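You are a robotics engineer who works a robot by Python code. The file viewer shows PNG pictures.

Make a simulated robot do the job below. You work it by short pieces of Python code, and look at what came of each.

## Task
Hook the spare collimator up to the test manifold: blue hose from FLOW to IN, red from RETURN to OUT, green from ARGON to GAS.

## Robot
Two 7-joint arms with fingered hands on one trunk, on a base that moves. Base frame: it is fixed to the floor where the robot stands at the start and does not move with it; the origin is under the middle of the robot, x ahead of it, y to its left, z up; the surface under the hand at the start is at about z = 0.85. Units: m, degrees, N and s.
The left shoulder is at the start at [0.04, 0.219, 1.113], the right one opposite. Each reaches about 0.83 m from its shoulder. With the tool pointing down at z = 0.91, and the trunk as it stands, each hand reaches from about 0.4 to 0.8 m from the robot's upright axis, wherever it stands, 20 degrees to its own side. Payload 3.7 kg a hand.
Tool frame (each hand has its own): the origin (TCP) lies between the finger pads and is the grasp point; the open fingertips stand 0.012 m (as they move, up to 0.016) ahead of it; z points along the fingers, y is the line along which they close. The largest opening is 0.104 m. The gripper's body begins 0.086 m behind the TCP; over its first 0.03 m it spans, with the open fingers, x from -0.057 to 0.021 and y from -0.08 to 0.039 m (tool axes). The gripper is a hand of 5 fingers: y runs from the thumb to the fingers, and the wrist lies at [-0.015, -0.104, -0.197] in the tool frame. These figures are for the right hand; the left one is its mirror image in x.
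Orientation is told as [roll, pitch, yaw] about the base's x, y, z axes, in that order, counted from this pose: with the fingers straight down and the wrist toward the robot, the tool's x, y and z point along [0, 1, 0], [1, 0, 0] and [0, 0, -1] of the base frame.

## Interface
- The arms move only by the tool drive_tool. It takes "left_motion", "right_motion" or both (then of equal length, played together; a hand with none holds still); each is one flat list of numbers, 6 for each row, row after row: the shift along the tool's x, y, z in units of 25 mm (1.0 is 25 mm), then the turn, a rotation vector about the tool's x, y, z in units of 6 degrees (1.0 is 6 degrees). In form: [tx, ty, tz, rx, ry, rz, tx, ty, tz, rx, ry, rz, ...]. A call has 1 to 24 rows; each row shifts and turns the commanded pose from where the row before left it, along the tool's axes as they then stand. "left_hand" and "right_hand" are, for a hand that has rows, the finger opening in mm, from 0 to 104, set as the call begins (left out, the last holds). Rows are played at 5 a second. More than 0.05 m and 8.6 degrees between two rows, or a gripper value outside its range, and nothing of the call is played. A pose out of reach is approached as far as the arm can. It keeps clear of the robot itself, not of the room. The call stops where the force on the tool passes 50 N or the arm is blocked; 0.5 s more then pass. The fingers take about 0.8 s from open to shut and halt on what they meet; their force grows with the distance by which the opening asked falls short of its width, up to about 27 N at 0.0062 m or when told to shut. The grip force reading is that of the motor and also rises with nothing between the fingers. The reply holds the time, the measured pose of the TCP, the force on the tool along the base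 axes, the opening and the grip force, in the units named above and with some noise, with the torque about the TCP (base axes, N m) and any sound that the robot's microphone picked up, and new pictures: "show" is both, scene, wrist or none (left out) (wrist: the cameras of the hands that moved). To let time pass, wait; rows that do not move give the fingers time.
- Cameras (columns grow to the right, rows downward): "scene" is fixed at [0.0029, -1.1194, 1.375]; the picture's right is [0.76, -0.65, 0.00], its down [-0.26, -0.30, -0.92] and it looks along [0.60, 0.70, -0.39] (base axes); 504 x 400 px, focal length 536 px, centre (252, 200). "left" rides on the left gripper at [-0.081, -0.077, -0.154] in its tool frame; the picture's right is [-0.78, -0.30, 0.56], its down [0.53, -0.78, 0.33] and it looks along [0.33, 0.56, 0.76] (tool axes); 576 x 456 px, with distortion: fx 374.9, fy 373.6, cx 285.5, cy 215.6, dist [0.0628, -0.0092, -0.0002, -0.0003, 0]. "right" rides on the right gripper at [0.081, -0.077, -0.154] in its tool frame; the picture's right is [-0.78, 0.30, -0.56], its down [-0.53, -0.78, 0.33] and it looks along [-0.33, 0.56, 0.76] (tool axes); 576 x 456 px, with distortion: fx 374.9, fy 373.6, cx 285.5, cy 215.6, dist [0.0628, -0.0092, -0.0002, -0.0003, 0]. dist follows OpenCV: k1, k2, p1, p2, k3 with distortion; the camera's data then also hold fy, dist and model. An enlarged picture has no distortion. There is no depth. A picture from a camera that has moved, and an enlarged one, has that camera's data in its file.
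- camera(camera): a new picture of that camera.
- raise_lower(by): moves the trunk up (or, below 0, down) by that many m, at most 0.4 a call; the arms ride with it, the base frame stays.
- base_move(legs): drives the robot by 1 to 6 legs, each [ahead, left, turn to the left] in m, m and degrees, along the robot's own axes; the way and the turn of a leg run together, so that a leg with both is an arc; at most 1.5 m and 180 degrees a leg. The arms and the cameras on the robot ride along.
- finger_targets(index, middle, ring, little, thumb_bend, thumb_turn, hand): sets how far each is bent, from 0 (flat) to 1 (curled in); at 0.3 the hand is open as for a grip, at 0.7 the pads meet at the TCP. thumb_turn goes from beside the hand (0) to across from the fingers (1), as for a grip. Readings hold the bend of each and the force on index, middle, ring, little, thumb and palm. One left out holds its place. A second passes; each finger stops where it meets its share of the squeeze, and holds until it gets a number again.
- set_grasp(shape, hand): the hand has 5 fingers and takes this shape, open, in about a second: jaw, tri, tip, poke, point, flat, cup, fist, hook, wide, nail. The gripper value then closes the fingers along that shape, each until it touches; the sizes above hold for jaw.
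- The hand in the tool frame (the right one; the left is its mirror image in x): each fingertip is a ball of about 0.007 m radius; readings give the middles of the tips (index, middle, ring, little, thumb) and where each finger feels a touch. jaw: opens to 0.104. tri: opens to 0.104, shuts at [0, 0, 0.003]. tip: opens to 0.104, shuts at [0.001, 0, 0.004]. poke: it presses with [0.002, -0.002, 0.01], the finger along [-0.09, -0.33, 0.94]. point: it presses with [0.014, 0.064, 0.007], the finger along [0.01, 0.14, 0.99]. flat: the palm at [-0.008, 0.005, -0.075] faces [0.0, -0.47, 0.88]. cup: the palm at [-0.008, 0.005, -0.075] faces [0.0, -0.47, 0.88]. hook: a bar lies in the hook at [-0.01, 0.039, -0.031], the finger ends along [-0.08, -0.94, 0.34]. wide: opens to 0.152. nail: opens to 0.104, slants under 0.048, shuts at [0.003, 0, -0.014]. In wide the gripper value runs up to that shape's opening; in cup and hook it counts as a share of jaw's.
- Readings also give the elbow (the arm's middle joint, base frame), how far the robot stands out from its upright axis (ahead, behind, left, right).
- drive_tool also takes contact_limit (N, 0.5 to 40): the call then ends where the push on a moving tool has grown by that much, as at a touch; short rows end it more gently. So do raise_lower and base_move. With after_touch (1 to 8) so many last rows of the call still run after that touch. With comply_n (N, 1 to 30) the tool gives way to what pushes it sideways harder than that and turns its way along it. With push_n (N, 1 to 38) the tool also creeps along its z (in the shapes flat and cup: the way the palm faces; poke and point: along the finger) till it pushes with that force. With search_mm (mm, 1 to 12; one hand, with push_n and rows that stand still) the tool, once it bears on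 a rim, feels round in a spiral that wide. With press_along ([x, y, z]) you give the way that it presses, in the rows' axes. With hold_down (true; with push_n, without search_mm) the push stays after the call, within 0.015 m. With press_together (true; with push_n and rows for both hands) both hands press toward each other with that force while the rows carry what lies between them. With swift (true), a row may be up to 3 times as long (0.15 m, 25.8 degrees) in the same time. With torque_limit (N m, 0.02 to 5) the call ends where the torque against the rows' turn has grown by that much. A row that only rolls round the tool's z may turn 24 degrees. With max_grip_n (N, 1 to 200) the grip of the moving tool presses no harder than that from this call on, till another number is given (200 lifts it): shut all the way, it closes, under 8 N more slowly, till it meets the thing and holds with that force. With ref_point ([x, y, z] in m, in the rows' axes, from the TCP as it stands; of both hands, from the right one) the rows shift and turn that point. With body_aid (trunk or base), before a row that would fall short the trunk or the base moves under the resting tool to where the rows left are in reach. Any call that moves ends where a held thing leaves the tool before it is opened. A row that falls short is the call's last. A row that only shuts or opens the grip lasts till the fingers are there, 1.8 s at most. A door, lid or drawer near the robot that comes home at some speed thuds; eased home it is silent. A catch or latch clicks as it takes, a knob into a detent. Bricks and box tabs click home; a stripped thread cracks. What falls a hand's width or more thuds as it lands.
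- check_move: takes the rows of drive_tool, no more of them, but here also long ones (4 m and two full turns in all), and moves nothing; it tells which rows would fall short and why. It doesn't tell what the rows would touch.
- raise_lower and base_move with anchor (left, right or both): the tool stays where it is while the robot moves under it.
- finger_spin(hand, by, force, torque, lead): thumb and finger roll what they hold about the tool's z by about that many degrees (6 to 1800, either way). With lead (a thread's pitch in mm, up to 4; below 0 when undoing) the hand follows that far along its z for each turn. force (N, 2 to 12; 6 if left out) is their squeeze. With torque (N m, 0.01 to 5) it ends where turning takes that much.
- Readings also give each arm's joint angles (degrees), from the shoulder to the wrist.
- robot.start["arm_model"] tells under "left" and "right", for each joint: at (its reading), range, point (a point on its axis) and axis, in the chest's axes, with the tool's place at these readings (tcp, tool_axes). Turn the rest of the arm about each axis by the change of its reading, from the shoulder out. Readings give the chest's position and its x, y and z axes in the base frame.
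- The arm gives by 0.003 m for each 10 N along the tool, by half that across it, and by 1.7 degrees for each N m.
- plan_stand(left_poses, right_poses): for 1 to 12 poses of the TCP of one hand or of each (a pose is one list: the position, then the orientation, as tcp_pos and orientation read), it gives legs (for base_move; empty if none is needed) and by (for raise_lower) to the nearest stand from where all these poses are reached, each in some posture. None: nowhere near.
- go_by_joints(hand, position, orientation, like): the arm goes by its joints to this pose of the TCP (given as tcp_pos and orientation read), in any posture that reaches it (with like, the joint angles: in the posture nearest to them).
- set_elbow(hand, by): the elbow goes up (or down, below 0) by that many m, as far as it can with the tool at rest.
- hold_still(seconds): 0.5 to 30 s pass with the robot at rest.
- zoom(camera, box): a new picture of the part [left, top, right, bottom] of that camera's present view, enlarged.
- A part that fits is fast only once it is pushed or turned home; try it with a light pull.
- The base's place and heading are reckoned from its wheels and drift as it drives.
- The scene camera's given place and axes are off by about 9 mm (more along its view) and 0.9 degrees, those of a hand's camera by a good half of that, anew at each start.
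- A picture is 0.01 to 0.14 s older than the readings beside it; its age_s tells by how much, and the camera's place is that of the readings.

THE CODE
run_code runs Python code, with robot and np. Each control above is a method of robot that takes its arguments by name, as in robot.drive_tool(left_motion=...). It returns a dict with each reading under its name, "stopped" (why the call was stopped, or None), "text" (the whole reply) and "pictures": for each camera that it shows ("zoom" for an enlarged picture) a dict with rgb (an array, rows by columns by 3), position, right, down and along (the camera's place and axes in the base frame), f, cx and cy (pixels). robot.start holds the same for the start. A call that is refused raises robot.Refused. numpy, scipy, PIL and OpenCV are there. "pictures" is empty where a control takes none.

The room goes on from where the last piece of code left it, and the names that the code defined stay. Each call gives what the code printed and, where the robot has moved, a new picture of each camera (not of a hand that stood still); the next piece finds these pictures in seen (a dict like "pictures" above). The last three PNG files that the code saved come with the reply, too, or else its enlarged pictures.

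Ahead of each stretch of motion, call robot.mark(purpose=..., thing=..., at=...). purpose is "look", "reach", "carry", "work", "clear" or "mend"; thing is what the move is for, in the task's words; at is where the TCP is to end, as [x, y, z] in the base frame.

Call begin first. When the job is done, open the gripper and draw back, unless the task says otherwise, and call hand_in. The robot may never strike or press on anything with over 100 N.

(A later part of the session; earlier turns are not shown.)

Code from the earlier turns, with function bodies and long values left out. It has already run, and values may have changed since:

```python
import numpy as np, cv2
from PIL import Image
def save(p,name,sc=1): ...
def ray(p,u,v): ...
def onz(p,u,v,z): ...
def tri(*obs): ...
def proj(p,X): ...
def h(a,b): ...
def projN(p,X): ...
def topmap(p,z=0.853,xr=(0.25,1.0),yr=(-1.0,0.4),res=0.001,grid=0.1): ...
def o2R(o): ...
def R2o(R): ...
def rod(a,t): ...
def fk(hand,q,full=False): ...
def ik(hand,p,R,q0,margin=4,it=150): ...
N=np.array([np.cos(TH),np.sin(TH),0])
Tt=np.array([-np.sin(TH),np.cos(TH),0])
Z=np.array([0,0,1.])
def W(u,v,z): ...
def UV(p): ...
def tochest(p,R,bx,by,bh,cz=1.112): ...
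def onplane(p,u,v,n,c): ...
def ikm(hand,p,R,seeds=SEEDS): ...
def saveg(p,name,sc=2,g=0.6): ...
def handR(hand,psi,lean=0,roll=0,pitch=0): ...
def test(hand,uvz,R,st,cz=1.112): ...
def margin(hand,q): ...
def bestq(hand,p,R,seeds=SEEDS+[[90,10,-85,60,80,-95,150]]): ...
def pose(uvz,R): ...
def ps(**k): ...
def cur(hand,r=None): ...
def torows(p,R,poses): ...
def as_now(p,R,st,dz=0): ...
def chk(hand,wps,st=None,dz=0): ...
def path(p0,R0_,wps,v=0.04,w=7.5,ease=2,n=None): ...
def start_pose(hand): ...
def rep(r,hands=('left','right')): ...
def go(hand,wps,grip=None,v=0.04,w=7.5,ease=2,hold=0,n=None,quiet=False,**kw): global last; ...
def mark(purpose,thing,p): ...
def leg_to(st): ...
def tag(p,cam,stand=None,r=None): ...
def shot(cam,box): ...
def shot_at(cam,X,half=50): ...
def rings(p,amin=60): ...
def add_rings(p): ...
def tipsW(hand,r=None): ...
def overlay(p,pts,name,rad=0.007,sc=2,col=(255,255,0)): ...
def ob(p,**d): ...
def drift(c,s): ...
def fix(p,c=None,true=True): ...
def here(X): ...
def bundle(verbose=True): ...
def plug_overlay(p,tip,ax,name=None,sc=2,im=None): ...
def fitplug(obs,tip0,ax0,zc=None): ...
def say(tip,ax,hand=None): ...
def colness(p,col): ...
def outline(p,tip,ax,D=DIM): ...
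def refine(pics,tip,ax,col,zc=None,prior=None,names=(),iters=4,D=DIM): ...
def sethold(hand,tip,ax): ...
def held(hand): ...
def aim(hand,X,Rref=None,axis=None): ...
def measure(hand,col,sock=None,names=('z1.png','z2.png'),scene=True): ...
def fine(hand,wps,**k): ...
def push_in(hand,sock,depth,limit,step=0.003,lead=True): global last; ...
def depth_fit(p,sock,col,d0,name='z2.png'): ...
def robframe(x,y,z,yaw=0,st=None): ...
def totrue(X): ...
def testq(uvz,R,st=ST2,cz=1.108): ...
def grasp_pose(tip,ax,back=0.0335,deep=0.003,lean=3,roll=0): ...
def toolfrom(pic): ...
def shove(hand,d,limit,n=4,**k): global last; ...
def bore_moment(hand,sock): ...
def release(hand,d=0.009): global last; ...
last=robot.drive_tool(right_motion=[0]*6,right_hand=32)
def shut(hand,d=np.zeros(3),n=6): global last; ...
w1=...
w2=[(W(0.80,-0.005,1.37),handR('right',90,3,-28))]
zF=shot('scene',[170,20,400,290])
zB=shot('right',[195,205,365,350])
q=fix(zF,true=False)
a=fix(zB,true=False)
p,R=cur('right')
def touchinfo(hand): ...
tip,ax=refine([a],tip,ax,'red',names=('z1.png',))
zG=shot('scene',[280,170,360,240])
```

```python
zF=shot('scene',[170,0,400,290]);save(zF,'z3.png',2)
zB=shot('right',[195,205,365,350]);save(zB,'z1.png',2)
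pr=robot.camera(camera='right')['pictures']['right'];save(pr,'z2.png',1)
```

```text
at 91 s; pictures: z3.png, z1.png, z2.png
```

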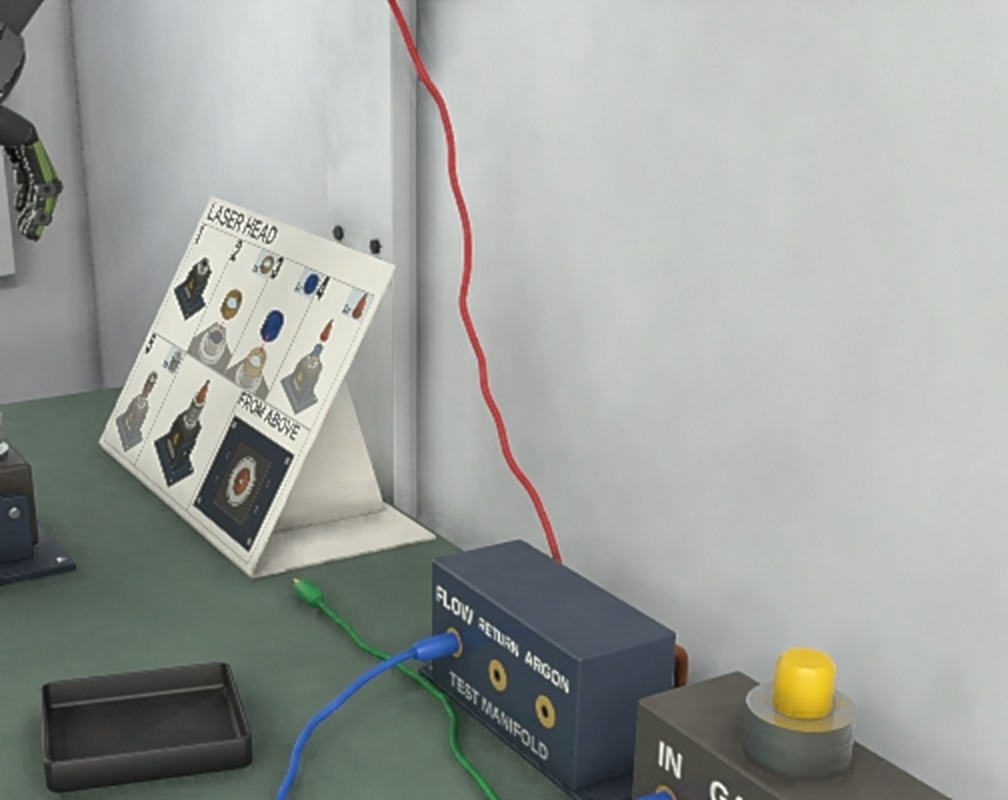

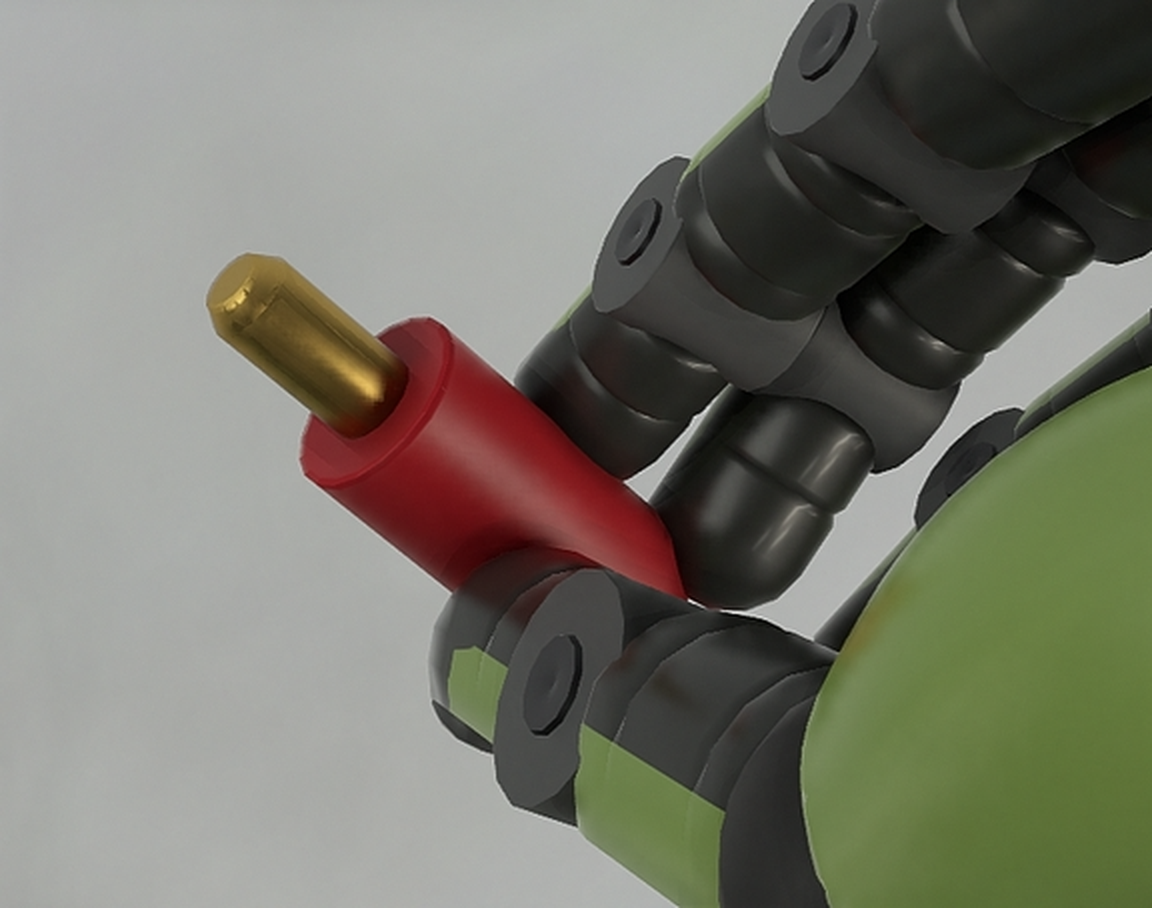

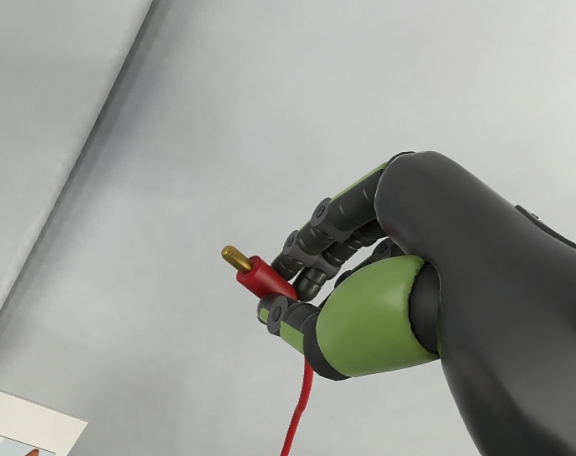

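```python
def pitched(psi,lean,roll,pitch):
    a=np.radians(psi);side=-np.sin(a)*N+np.cos(a)*Tt
    return rod(side,-np.radians(pitch))@handR('right',psi,lean,roll)
w=[(W(0.775,0.005,1.42),pitched(88,3,-32,25))]
print(chk('right',w))
go('right',w,v=0.02,w=5);print(last['right_fingertips'])
zF=shot('scene',[170,0,400,290]);save(zF,'z3.png',2)
zB=shot('right',[195,205,365,350]);save(zB,'z1.png',2)
```

```text
every row is in reach | right fingertips at the last pose, as now bent (base frame): [[0.775, -0.155, 1.425], [0.769, -0.167, 1.417], [0.759, -0.181, 1.409], [0.75, -0.199, 1.412], [0.756, -0.148, 1.416]]
t 91.7 stopped stopped in row 3 (right hand): the held thing left the tool; the commanded pose is now the measured one
right uvz [ 0.7981 -0.0017  1.3726] ori [4.9, -28.0, -13.3] F(uvz) [1.3 0.4 0.3] grip 0.0 19.5 
   q [133.9, -15.1, -86.9, 19.1, 79.1, -70.8, 37.2] elbow [ 0.4242 -0.1736  1.3211] ff [0.0, 0.0, 0.1, 0.0, 0.0, 0.0]
   right joints allow a turn about the tool's z of [0.0, -30.0]
   heard thud, thud
   stopped in row 3 (right hand) the held thing left the tool; the commanded pose is now the measured one
   rows 8 err mm [ 23.1  -6.7 -47.4] deg [-21.8   9.1   2.5]
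[[0.0061, 0.0045, 0.0053], [-0.0108, 0.0027, 0.0044], [-0.0266, 0.0045, 0.0006], [-0.0429, 0.0053, -0.0124], [-0.0009, -0.006, 0.0028]]
at 92 s; pictures: scene, right, z3.png, z1.png
```

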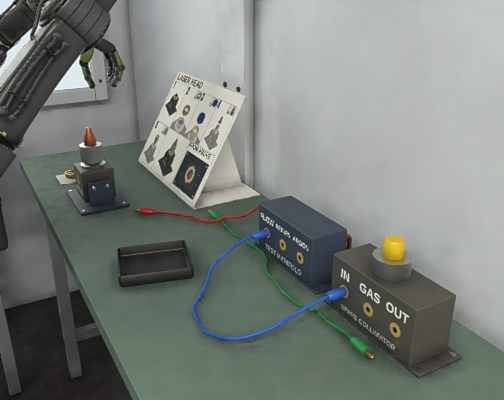

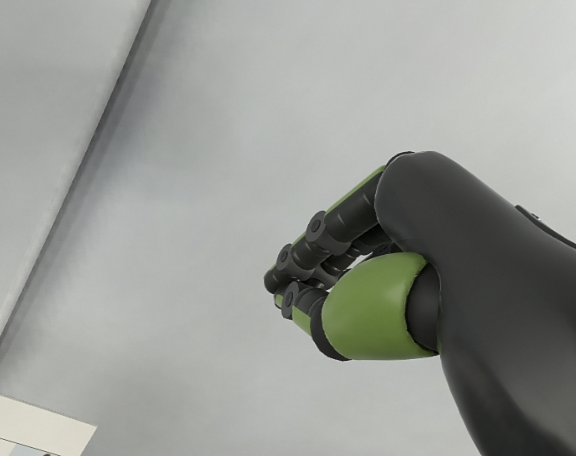

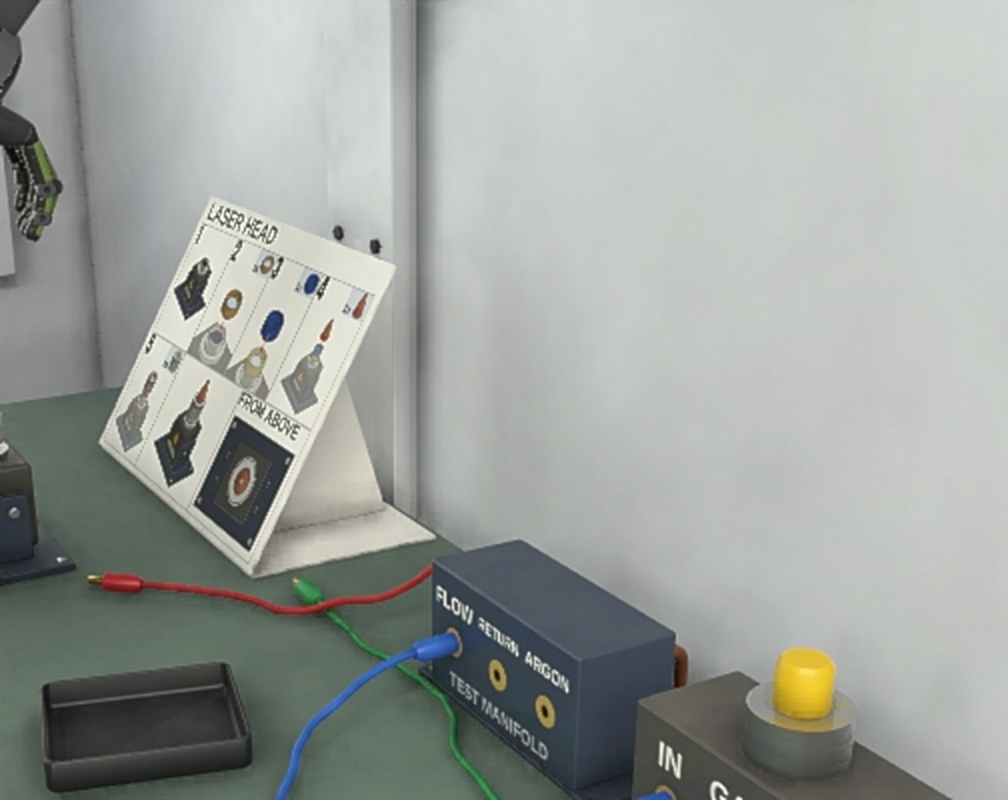

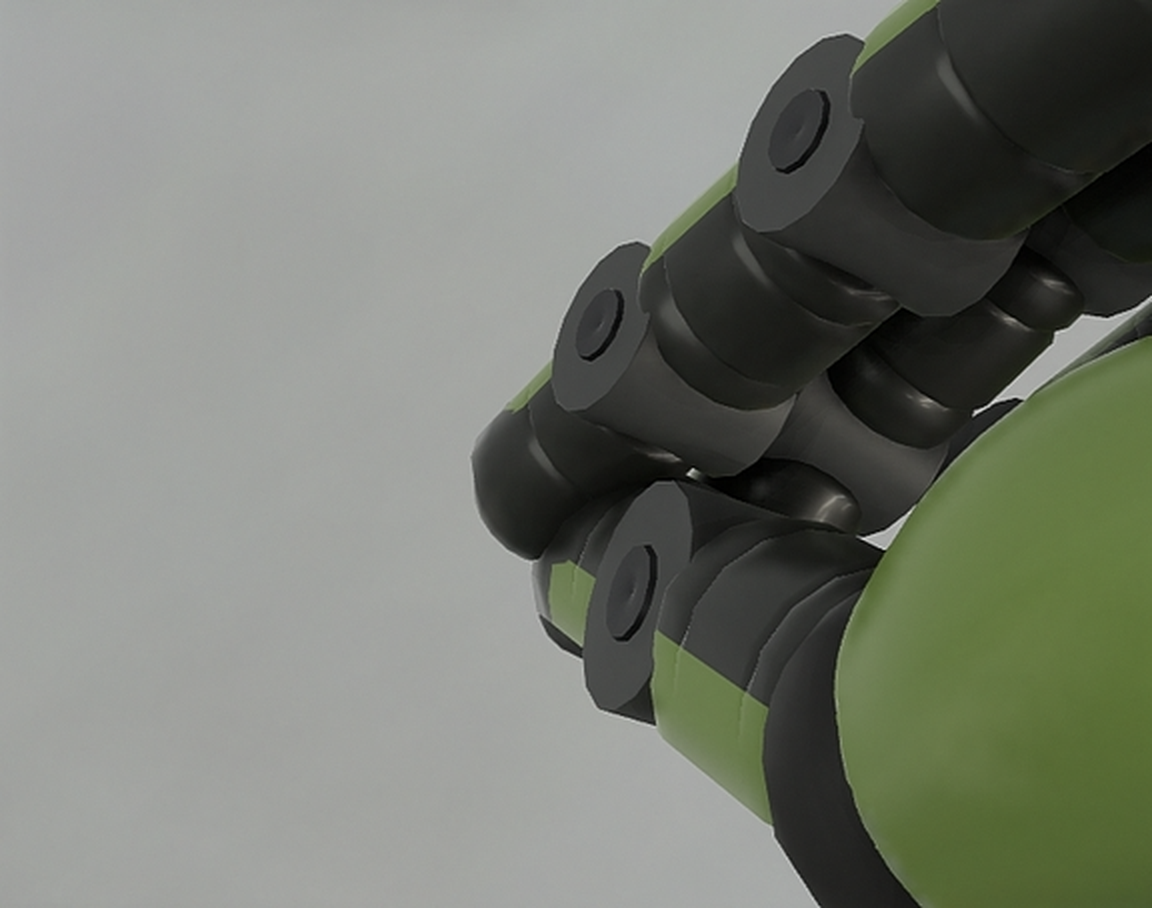

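```python
zs=shot('scene',[120,180,280,250]);save(zs,'z2.png',2);q=fix(zs,true=False)
w=[(W(0.76,-0.08,1.2),handR('right',65,3,-8)),(W(0.755,-0.14,1.02),handR('right',28,3,8))]
print(chk('right',w))
mark('mend','red hose, dropped: its end behind the manifold',w[-1][0])
go('right',w,grip=32,v=0.035)
pr=tag(robot.camera(camera='right')['pictures']['right'],'right')
Image.fromarray(topmap(fix(pr,true=False),z=0.857,xr=(0.5,0.92),yr=(-0.62,0.05),res=0.0006,grid=0.05)).save('z1.png')
```

```text
every row is in reach | right fingertips at the last pose, as now bent (base frame): [[0.719, -0.296, 1.016], [0.702, -0.298, 1.016], [0.686, -0.305, 1.018], [0.671, -0.312, 1.029], [0.71, -0.294, 1.019]]
t 95.3 stopped None
right uvz [ 0.7554 -0.1405  1.0217] ori [3.5, 8.1, -73.9] F(uvz) [0.2 0.6 0. ] grip 0.0309 0.1 
   q [110.5, 9.0, -100.9, 65.9, 83.6, -100.5, 113.3] elbow [ 0.5033 -0.3093  1.2152] ff [0.1, 0.0, 0.0, 0.0, 0.0, 0.0]
   right joints allow a turn about the tool's z of [40.0, -170.0]
   rows 13 err mm [ 0.4 -0.5  1.7] deg [ 0.2 -0.4  0. ]
at 95 s; pictures: scene, right, z2.png, z1.png
```

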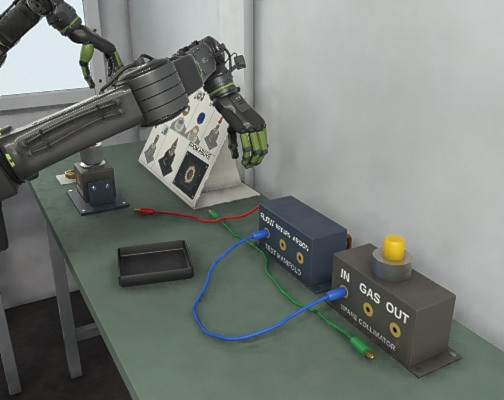

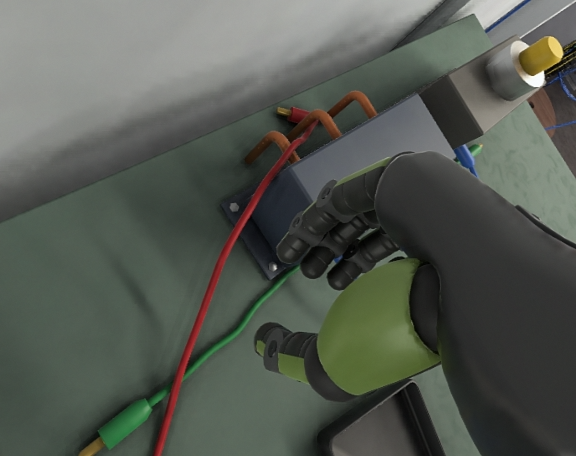

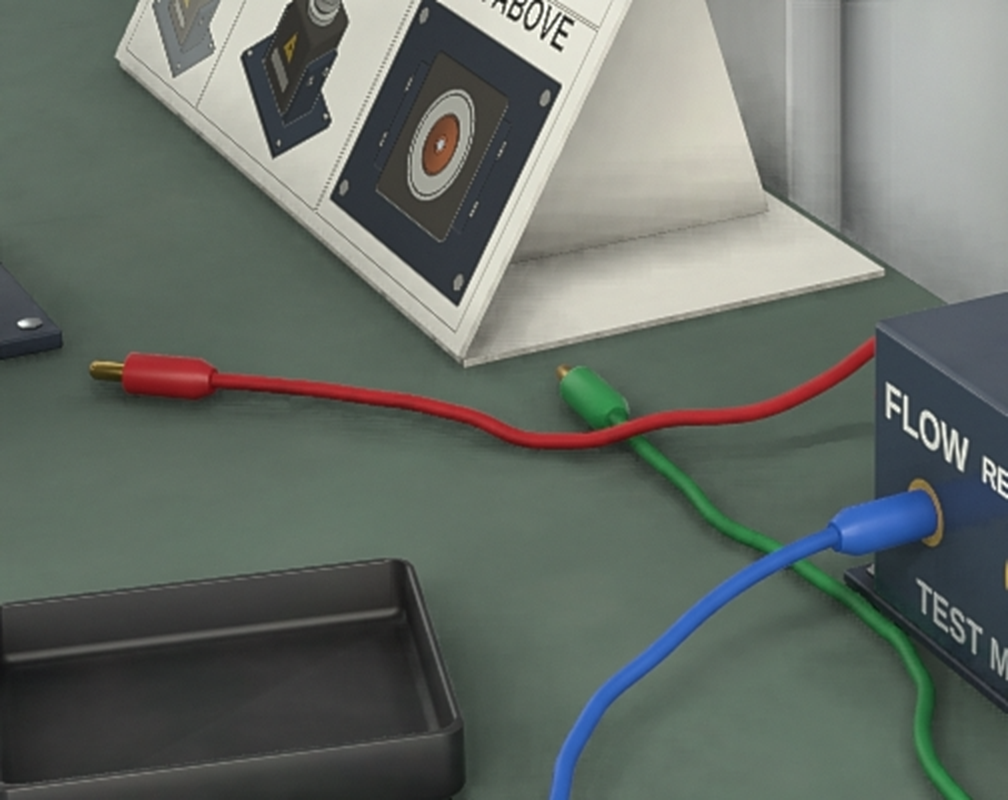

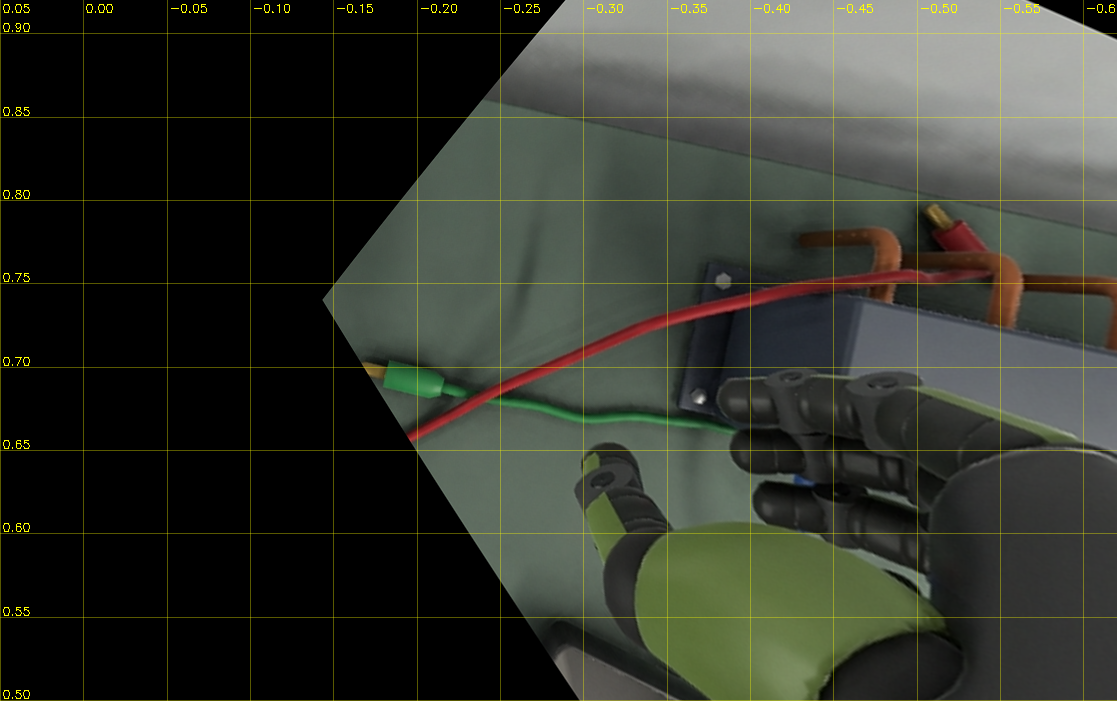

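```python
zB=shot('right',[240,85,365,185]);save(zB,'z1.png',2)
zD=shot('right',[130,130,400,456]);save(zD,'z2.png',2)
```

```text
at 95 s; pictures: z1.png, z2.png
```

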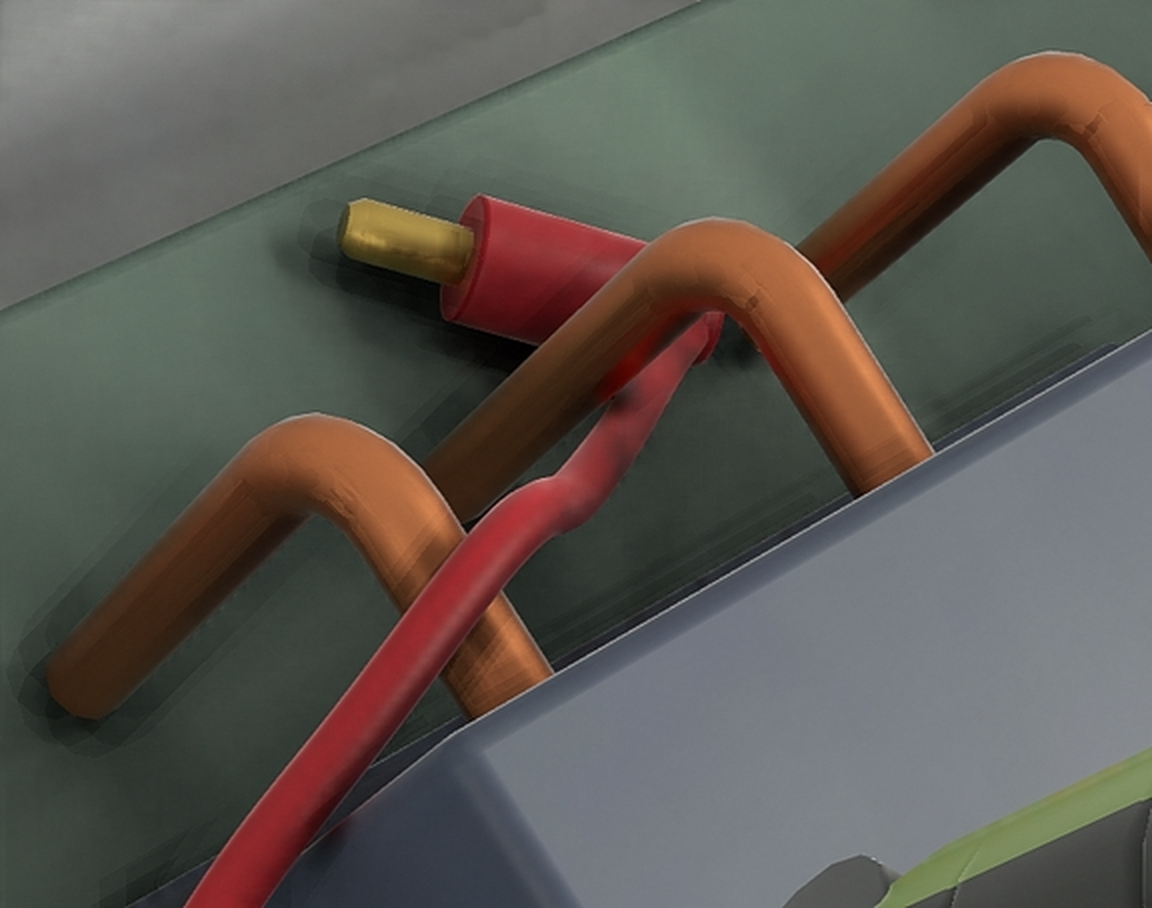

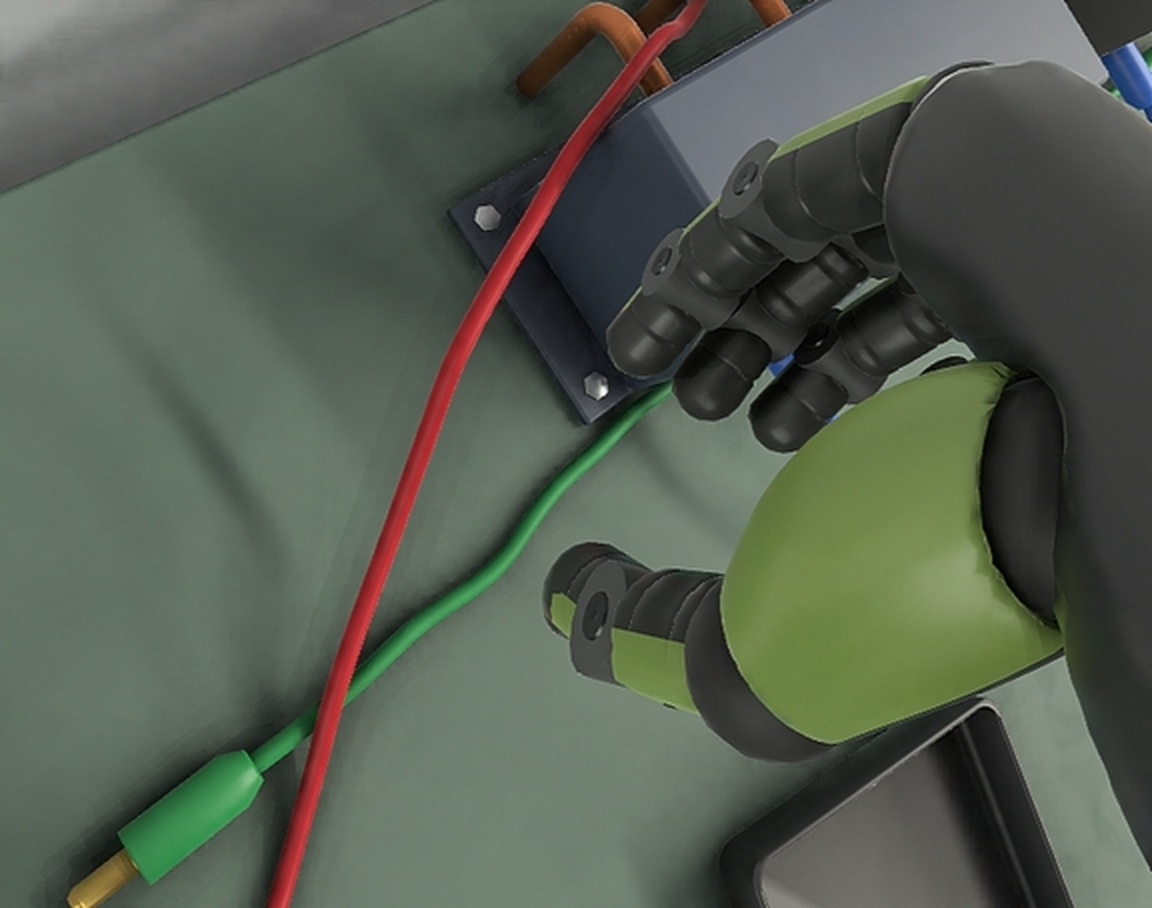

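```python
def curve3(pa,A_,pb,B_):
    B_=np.array(B_,float);t=np.linspace(0,len(B_)-1,300);Bi=np.stack([np.interp(t,range(len(B_)),B_[:,i]) for i in (0,1)],1);out=[]
    for uv in A_:
        c=[tri((pa,*h(*uv)),(pb,*h(*b))) for b in Bi];X,e=min(c,key=lambda c:c[1][0]);out.append(X);print(uv,UV(X),'%.4f'%e[0])
    return np.array(out)
a,b=fix(zs,true=False),fix(zD,true=False)
H3=curve3(a,[(873,346),(830,380),(780,408),(730,416),(680,417),(620,434),(560,441)],b,[(665,35),(600,118),(540,210),(490,290),(455,360),(420,460),(385,560),(355,640),(325,740),(300,820),(283,900)])
for uv in [(510,435),(410,400),(215,381),(93,371)]:print(UV(onz(a,*h(*uv),0.856)))
c=fix(zB,true=False)
print('B',UV(onz(c,*h(345,228),0.858)),UV(onz(c,*h(708,335),0.860)),'pipe foot',UV(onz(c,*h(85,685),0.85)),'top',UV(onplane(c,*h(470,590),Tt,-0.262)))
```

```text
(873, 346) [ 0.7784 -0.1568  0.9087] 0.0002
(830, 380) [ 0.7667 -0.1468  0.8943] 0.0001
(780, 408) [ 0.7534 -0.1341  0.8814] 0.0000
(730, 416) [ 0.7409 -0.1191  0.8751] 0.0001
(680, 417) [ 0.7286 -0.1033  0.8712] 0.0001
(620, 434) [ 0.7123 -0.0869  0.8615] 0.0000
(560, 441) [ 0.6962 -0.069   0.8552] 0.0001
[ 0.6818 -0.0567  0.856 ]
[ 0.6619 -0.0094  0.856 ]
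[0.604  0.0442 0.856 ]
[0.5664 0.0767 0.856 ]
B [ 0.8832 -0.3296  0.858 ] [ 0.8502 -0.3693  0.86  ] pipe foot [ 0.8495 -0.2668  0.85  ] top [ 0.8279 -0.262   0.9279]
at 95 s; pictures: none, as the robot has not moved
```

```python
At=onz(a,*h(93,371),0.858);Aa=At-onz(a,*h(215,381),0.858);Aa/=np.linalg.norm(Aa)
At,Aa=refine([a],At,Aa,'red',zc=0.8583);say(At,Aa)
psiA=np.degrees(np.arctan2(*UV(Aa)[1::-1]));Rg=handR('right',psiA,0.5,-1.5);gp=At-0.035*Aa;gp[2]=0.861
w=[(W(0.66,-0.06,1.0),handR('right',85,2)),(gp+0.055*Z,Rg)]
up=[(W(0.58,0.05,0.92),pitched(psiA-3,0,0,10)),(W(0.565,-0.005,1.08),pitched(122,0,0,35)),(W(0.585,-0.04,1.26),pitched(95,0,0,60)),(W(0.62,-0.05,1.42),pitched(55,0,0,78))]
down=[(W(0.65,-0.24,1.28),pitched(15,0,0,65)),(W(0.665,-0.47,1.06),pitched(0,0,0,35)),(W(0.665,-0.634,0.92),pitched(0,0,0,3))]
print(chk('right',w+[(gp,Rg)]+up+down))
mark('mend','red hose, dropped: its near plug',gp)
go('right',w,v=0.035)
zB=shot_at('right',[At+0.01*Aa,At-0.06*Aa],35);zs=shot_at('scene',[At+0.01*Aa,At-0.06*Aa],20)
At,Aa=refine([fix(zB,true=False),fix(zs,true=False)],At,Aa,'red',names=('z1.png','z2.png'));say(At,Aa,'right')
```

```text
edges [69] median res mm 0.10
tip [0.566  0.0745 0.8583] heading 135.7 pitch 0.0
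every row is in reach | right fingertips at the last pose, as now bent (base frame): [[0.522, -0.782, 0.915], [0.505, -0.779, 0.914], [0.488, -0.776, 0.917], [0.472, -0.774, 0.929], [0.525, -0.735, 0.916]]
t 99.6 stopped None
right uvz [0.5917 0.0498 0.9149] ori [0.7, -1.7, 33.7] F(uvz) [-0.3  0.   0.8] grip 0.0307 0.1 
   q [101.1, 12.8, -101.1, 108.2, 64.5, -53.8, 60.0] elbow [ 0.5144 -0.3326  1.1674] ff [0.0, 0.0, 0.0, 0.0, 0.0, 0.0]
   right joints allow a turn about the tool's z of [130.0, -150.0]
   rows 17 err mm [ 0.6 -0.2 -1.1] deg [ 0.3 -0.1 -0. ]
edges [43, 68] median res mm 0.12
tip [0.5657 0.0747 0.8575] heading 138.0 pitch 0.4
  in tool [35.2 -2.  57.8] [ 0.999 -0.04   0.003]
at 100 s; pictures: scene, right, z1.png, z2.png
```

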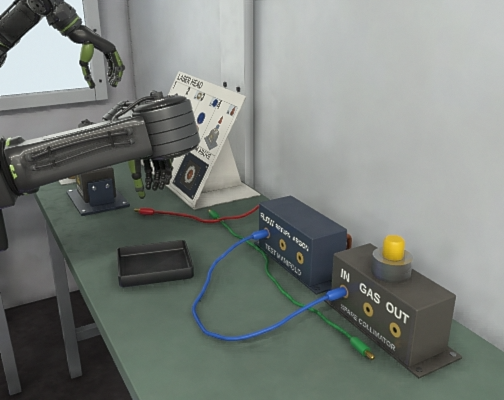

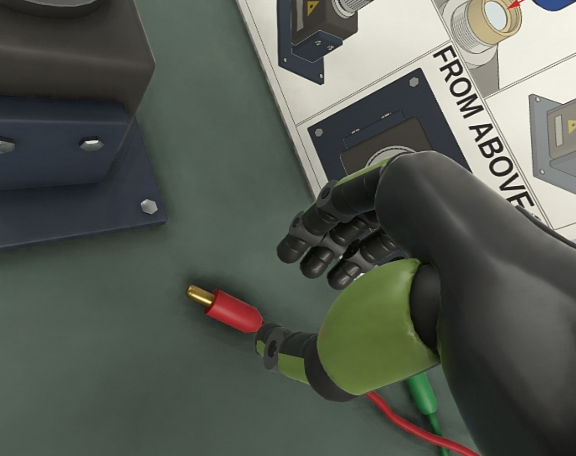

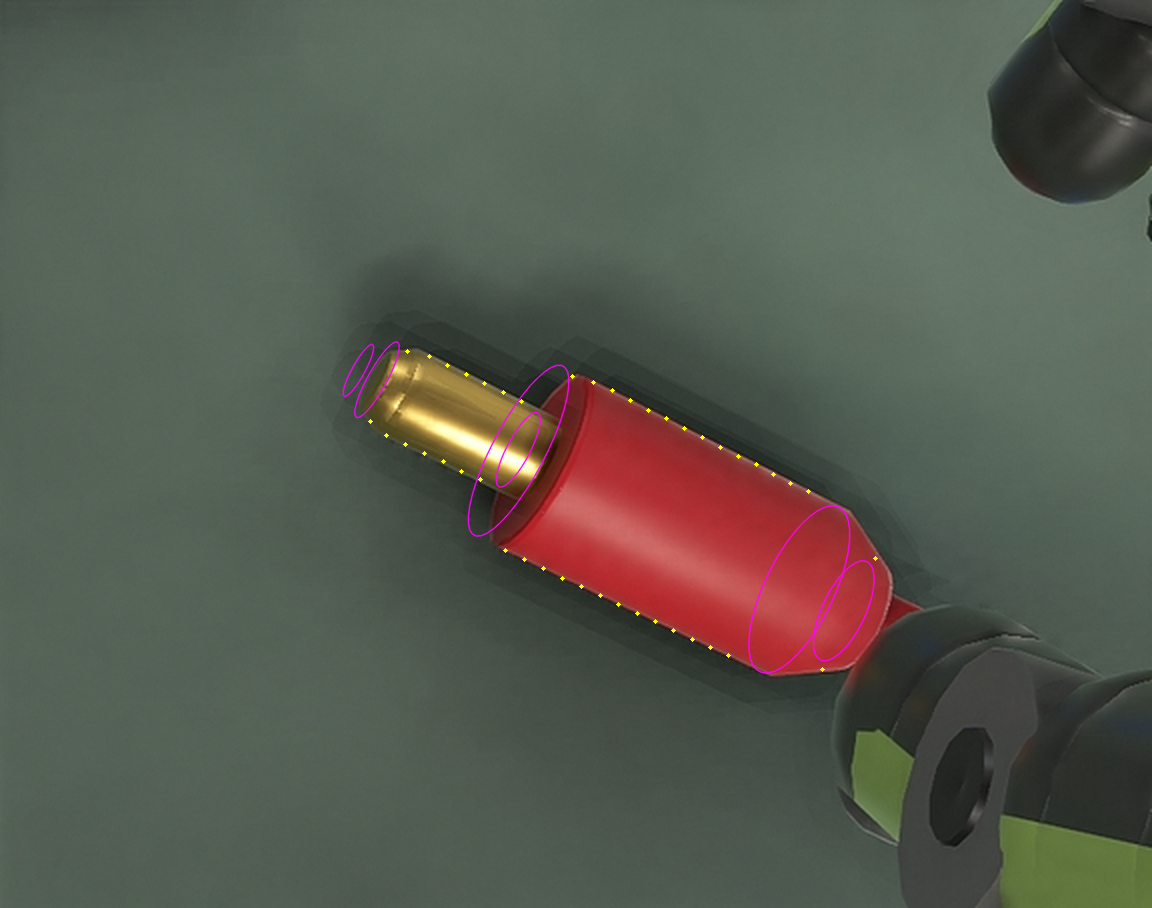

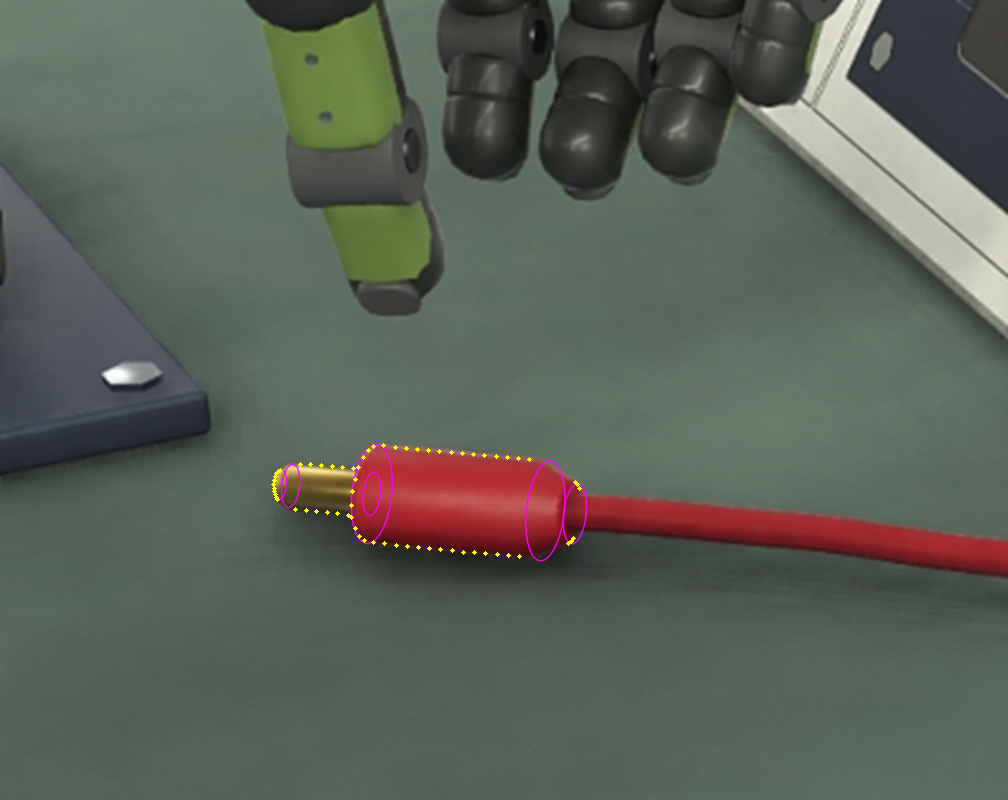

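```python
def hand_fit(tip,ax,col,zc=None,name='z1.png'):
    q=fix(shot_at('right',[tip+0.012*ax,tip-0.06*ax],30),true=False);best=None
    for d in (-0.003,0,0.003):
        import io,contextlib
        with contextlib.redirect_stdout(io.StringIO()) as f:t,x=refine([q],tip+d*ax,ax,col,zc=zc)
        n=int(f.getvalue().split('[')[1].split(']')[0])
        if best is None or n>best[0]:best=(n,t,x)
    t,x=refine([q],best[1],best[2],col,zc=zc,names=(name,));say(t,x,'right');return t,x
At,Aa=hand_fit(At,Aa,'red',0.858)
psiA=np.degrees(np.arctan2(*UV(Aa)[1::-1]));Rg=handR('right',psiA,0.3,-1.5);gp=At-0.0355*Aa;gp[2]=0.869
fine('right',[(gp,Rg)],v=0.02,grip=28,quiet=True)
g2=gp.copy();g2[2]=0.858
fine('right',[(g2,Rg)],n=3,ease=0,contact_limit=3.0)
At,Aa=hand_fit(At,Aa,'red',0.858)
```

```text
edges [68] median res mm 0.10
tip [0.567  0.0733 0.858 ] heading 138.0 pitch 0.0
  in tool [33.4 -2.1 57.3] [ 0.999 -0.04   0.011]
t 102.4 stopped stopped in row 3 (right hand): the force on the tool changed by as much as was asked; the commanded pose now lies on the row's line, as far along as the tool got
right uvz [0.593  0.0504 0.8628] ori [0.4, -1.6, 35.7] F(uvz) [-0.3 -0.8  2.1] grip 0.0275 0.1 
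   q [95.8, 12.1, -105.1, 106.9, 57.2, -50.2, 60.4] elbow [ 0.5199 -0.3249  1.1349] ff [0.1, 0.0, 0.1, 0.0, 1.9, 0.0]
   right_touch [None, None, None, None, [0.0031, -0.0246, 0.012]]
   right joints allow a turn about the tool's z of [130.0, -150.0]
   stopped in row 3 (right hand) the force on the tool changed by as much as was asked; the commanded pose now lies on the row's line, as far along as the tool got
   rows 3 err mm [-0.4  0.9  4.8] deg [ 0.1 -0.  -0.3]
edges [66] median res mm 0.10
tip [0.5665 0.0733 0.858 ] heading 137.9 pitch -0.0
  in tool [34.9 -1.   5. ] [ 1.    -0.003  0.007]
at 102 s; pictures: scene, right, z1.png
```

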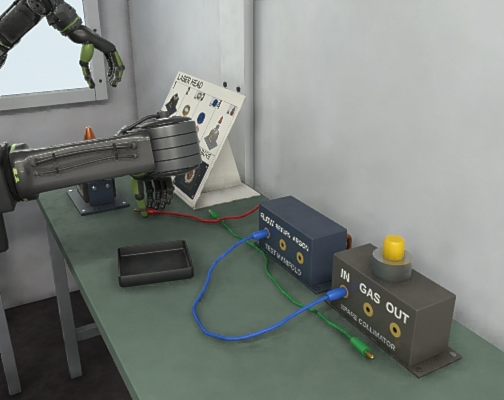

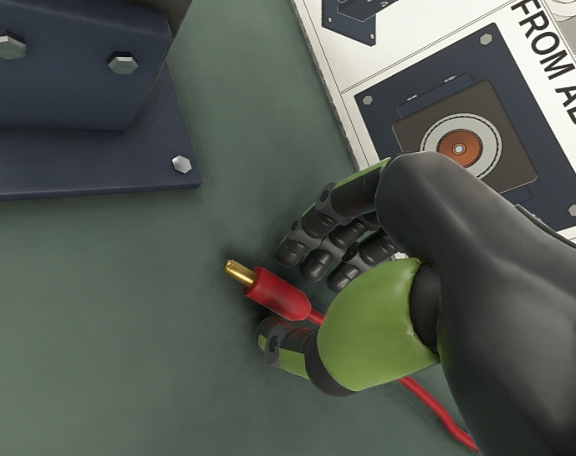

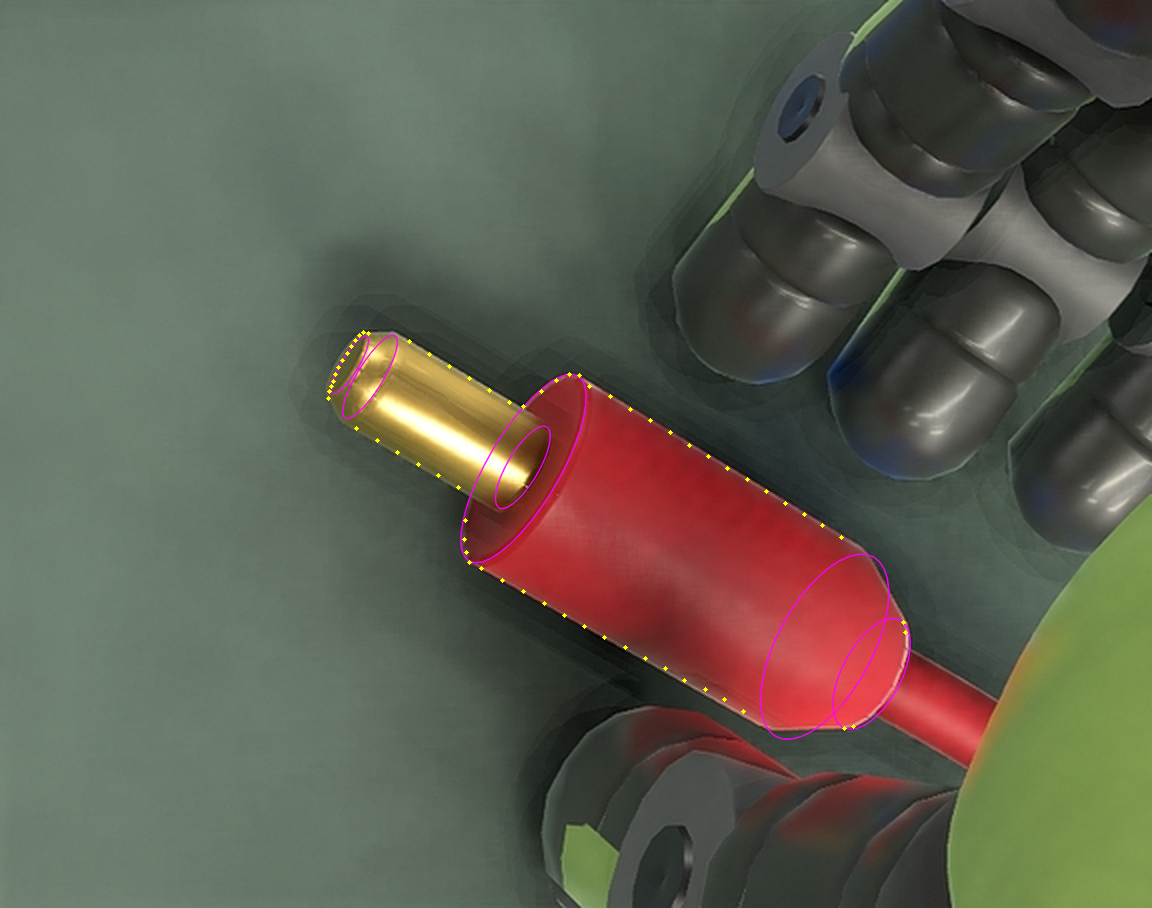

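```python
p,R=cur('right');R2=handR('right',psiA,0.3,1.0)
last=robot.drive_tool(right_motion=torows(p,R,[(p-0.0015*Z,R2),(p-0.003*Z,R2)]),right_hand=19);rep(last,('right',));print(last['right_fingertips'])
last=robot.drive_tool(right_motion=[0]*6*6,right_hand=0,max_grip_n=14);rep(last,('right',));print(last['right_fingertips'])
At,Aa=hand_fit(At,Aa,'red',0.858)
```

```text
t 103.3 stopped None
right uvz [0.5921 0.0492 0.8624] ori [0.3, 0.8, 36.3] F(uvz) [0.5 0.6 3.3] grip 0.0195 11.4 
   q [96.5, 11.0, -105.3, 104.7, 62.0, -50.2, 56.8] elbow [ 0.5193 -0.3214  1.1349] ff [11.1, 3.5, 0.0, 0.0, 12.5, 0.1]
   right_touch [[0.0067, 0.0133, 0.0054], [-0.009, 0.012, 0.0025], None, None, [0.0016, -0.0028, 0.0024]]
   right joints allow a turn about the tool's z of [120.0, -130.0]
[[0.0057, 0.0162, 0.0028], [-0.0112, 0.017, 0.003], [-0.0259, 0.014, -0.0003], [-0.0426, 0.016, -0.012], [0.0005, -0.0078, -0.0005]]
t 104.7 stopped None
right uvz [0.5934 0.0509 0.8619] ori [0.2, 0.8, 36.2] F(uvz) [-0.3  1.3  4.6] grip 0.018 14.4 
   q [96.5, 11.1, -105.3, 104.8, 61.9, -50.2, 56.9] elbow [ 0.5193 -0.3214  1.1349] ff [9.1, 2.7, 0.0, 0.0, 9.8, 0.0]
   left_mean force [0.09, 0.15, -0.12]
   right_mean force [0.22, 1.1, 4.98]
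   right_touch [[0.0069, 0.013, 0.0064], [-0.0086, 0.0105, 0.0028], None, None, [0.0006, -0.0039, 0.0024]]
   right joints allow a turn about the tool's z of [120.0, -130.0]
[[0.006, 0.0157, 0.0034], [-0.0117, 0.0161, 0.0025], [-0.0276, 0.0117, 0.0], [-0.0423, 0.0131, -0.0123], [0.0007, -0.0091, 0.0014]]
edges [59] median res mm 0.09
tip [0.5707 0.0767 0.858 ] heading 138.5 pitch -0.0
  in tool [34.1  4.2  4. ] [ 1.    -0.005  0.004]
at 105 s; pictures: scene, right, z1.png
```

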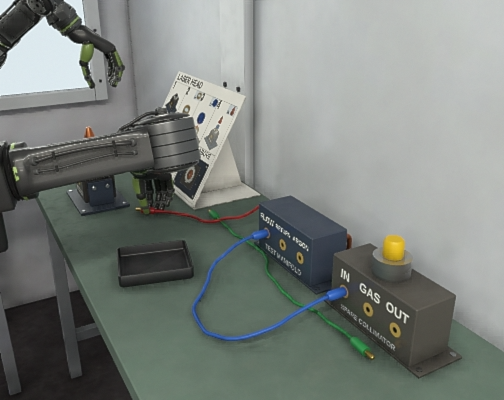

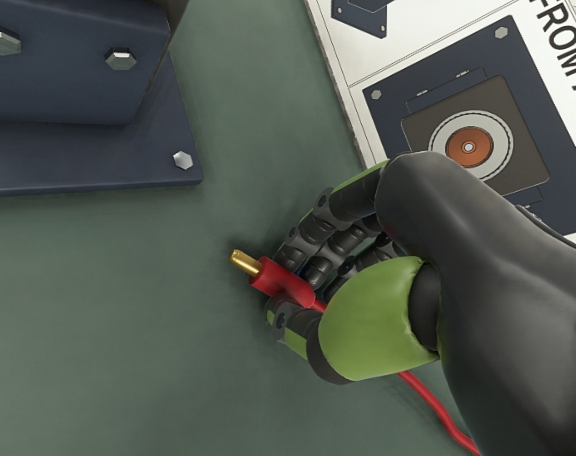

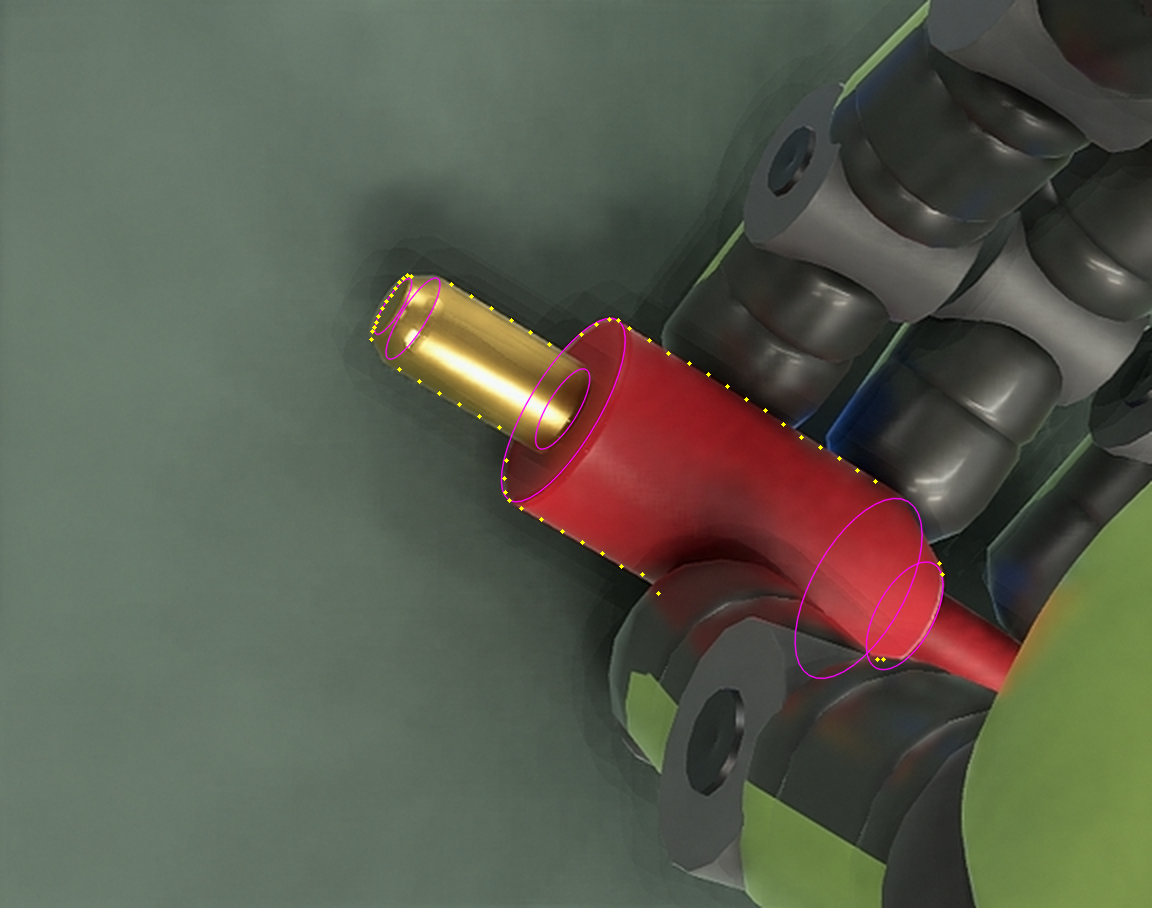

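```python
sethold('right',At,Aa)
KP=np.array([[0,0,0],[0.0,0.045,-0.03],[-0.05,0.03,-0.04],[0.081,-0.077,-0.154],[-0.015,-0.104,-0.197],[0,-0.05,-0.07]])
def keypts(hand,p,R):return p+(KP*([1,1,1] if hand=='right' else [-1,1,1]))@R.T
def clearance(wps):
    L=keypts('left',*cur('left'));m=9;mc=9
    card=np.array([W(0.69+0.149*t,0.021+s,0.85+0.263*t) for t in np.linspace(0,1,12) for s in np.linspace(0,0.4,12)])
    for p,R in path(*cur('right'),wps):
        K=keypts('right',p,R);m=min(m,np.linalg.norm(K[:,None]-L[None],axis=2).min());mc=min(mc,np.linalg.norm(K[:,None]-card[None],axis=2).min())
    print('least distance of key points: left hand %.3f card %.3f'%(m,mc))
up1=[(W(0.588,0.045,0.92),pitched(137,0,0,12)),(W(0.575,-0.005,1.06),pitched(136,0,-15,42)),(W(0.59,-0.03,1.24),pitched(137,0,-45,62))]
up2=[(W(0.605,-0.035,1.37),pitched(135,0,-72,70)),(W(0.63,-0.05,1.44),pitched(135,0,-100,84))]
print(chk('right',up1+up2+down));clearance(up1+up2)
mark('carry','red hose, drawn out from behind the manifold',up2[-1][0])
go('right',up1,v=0.03,w=7);print(last['right_fingertips'])
zB=shot('right',[195,205,365,350]);save(zB,'z1.png',2)
zF=shot('scene',[100,0,400,290]);save(zF,'z3.png',2)
```

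```text
every row is in reach | right fingertips at the last pose, as now bent (base frame): [[0.521, -0.776, 0.916], [0.504, -0.773, 0.916], [0.489, -0.765, 0.918], [0.474, -0.763, 0.929], [0.521, -0.751, 0.918]]
least distance of key points: left hand 0.213 card 0.066
t 108.9 stopped None
right uvz [ 0.5894 -0.0292  1.2371] ori [69.1, -19.2, -6.4] F(uvz) [ 0.  -0.1 -0.4] grip 0.0178 14.1 
   q [100.5, 47.7, -70.6, 124.2, 61.3, -32.9, 109.7] elbow [ 0.4155 -0.4976  1.1569] ff [5.9, 2.5, 0.0, 0.0, 8.5, 0.0]
   right_touch [[0.0063, 0.0105, 0.0035], [-0.0093, 0.0102, 0.0035], None, None, [0.0, -0.0039, 0.0029]]
   right joints allow a turn about the tool's z of [150.0, -360.0]
   rows 16 err mm [-0.6  0.8 -2.9] deg [-0.3  0.2 -0.1]
[[0.0061, 0.016, 0.0028], [-0.0118, 0.0156, 0.0039], [-0.0279, 0.0119, 0.0009], [-0.0423, 0.0131, -0.0123], [0.0007, -0.0091, 0.0014]]
at 109 s; pictures: scene, right, z1.png, z3.png
```

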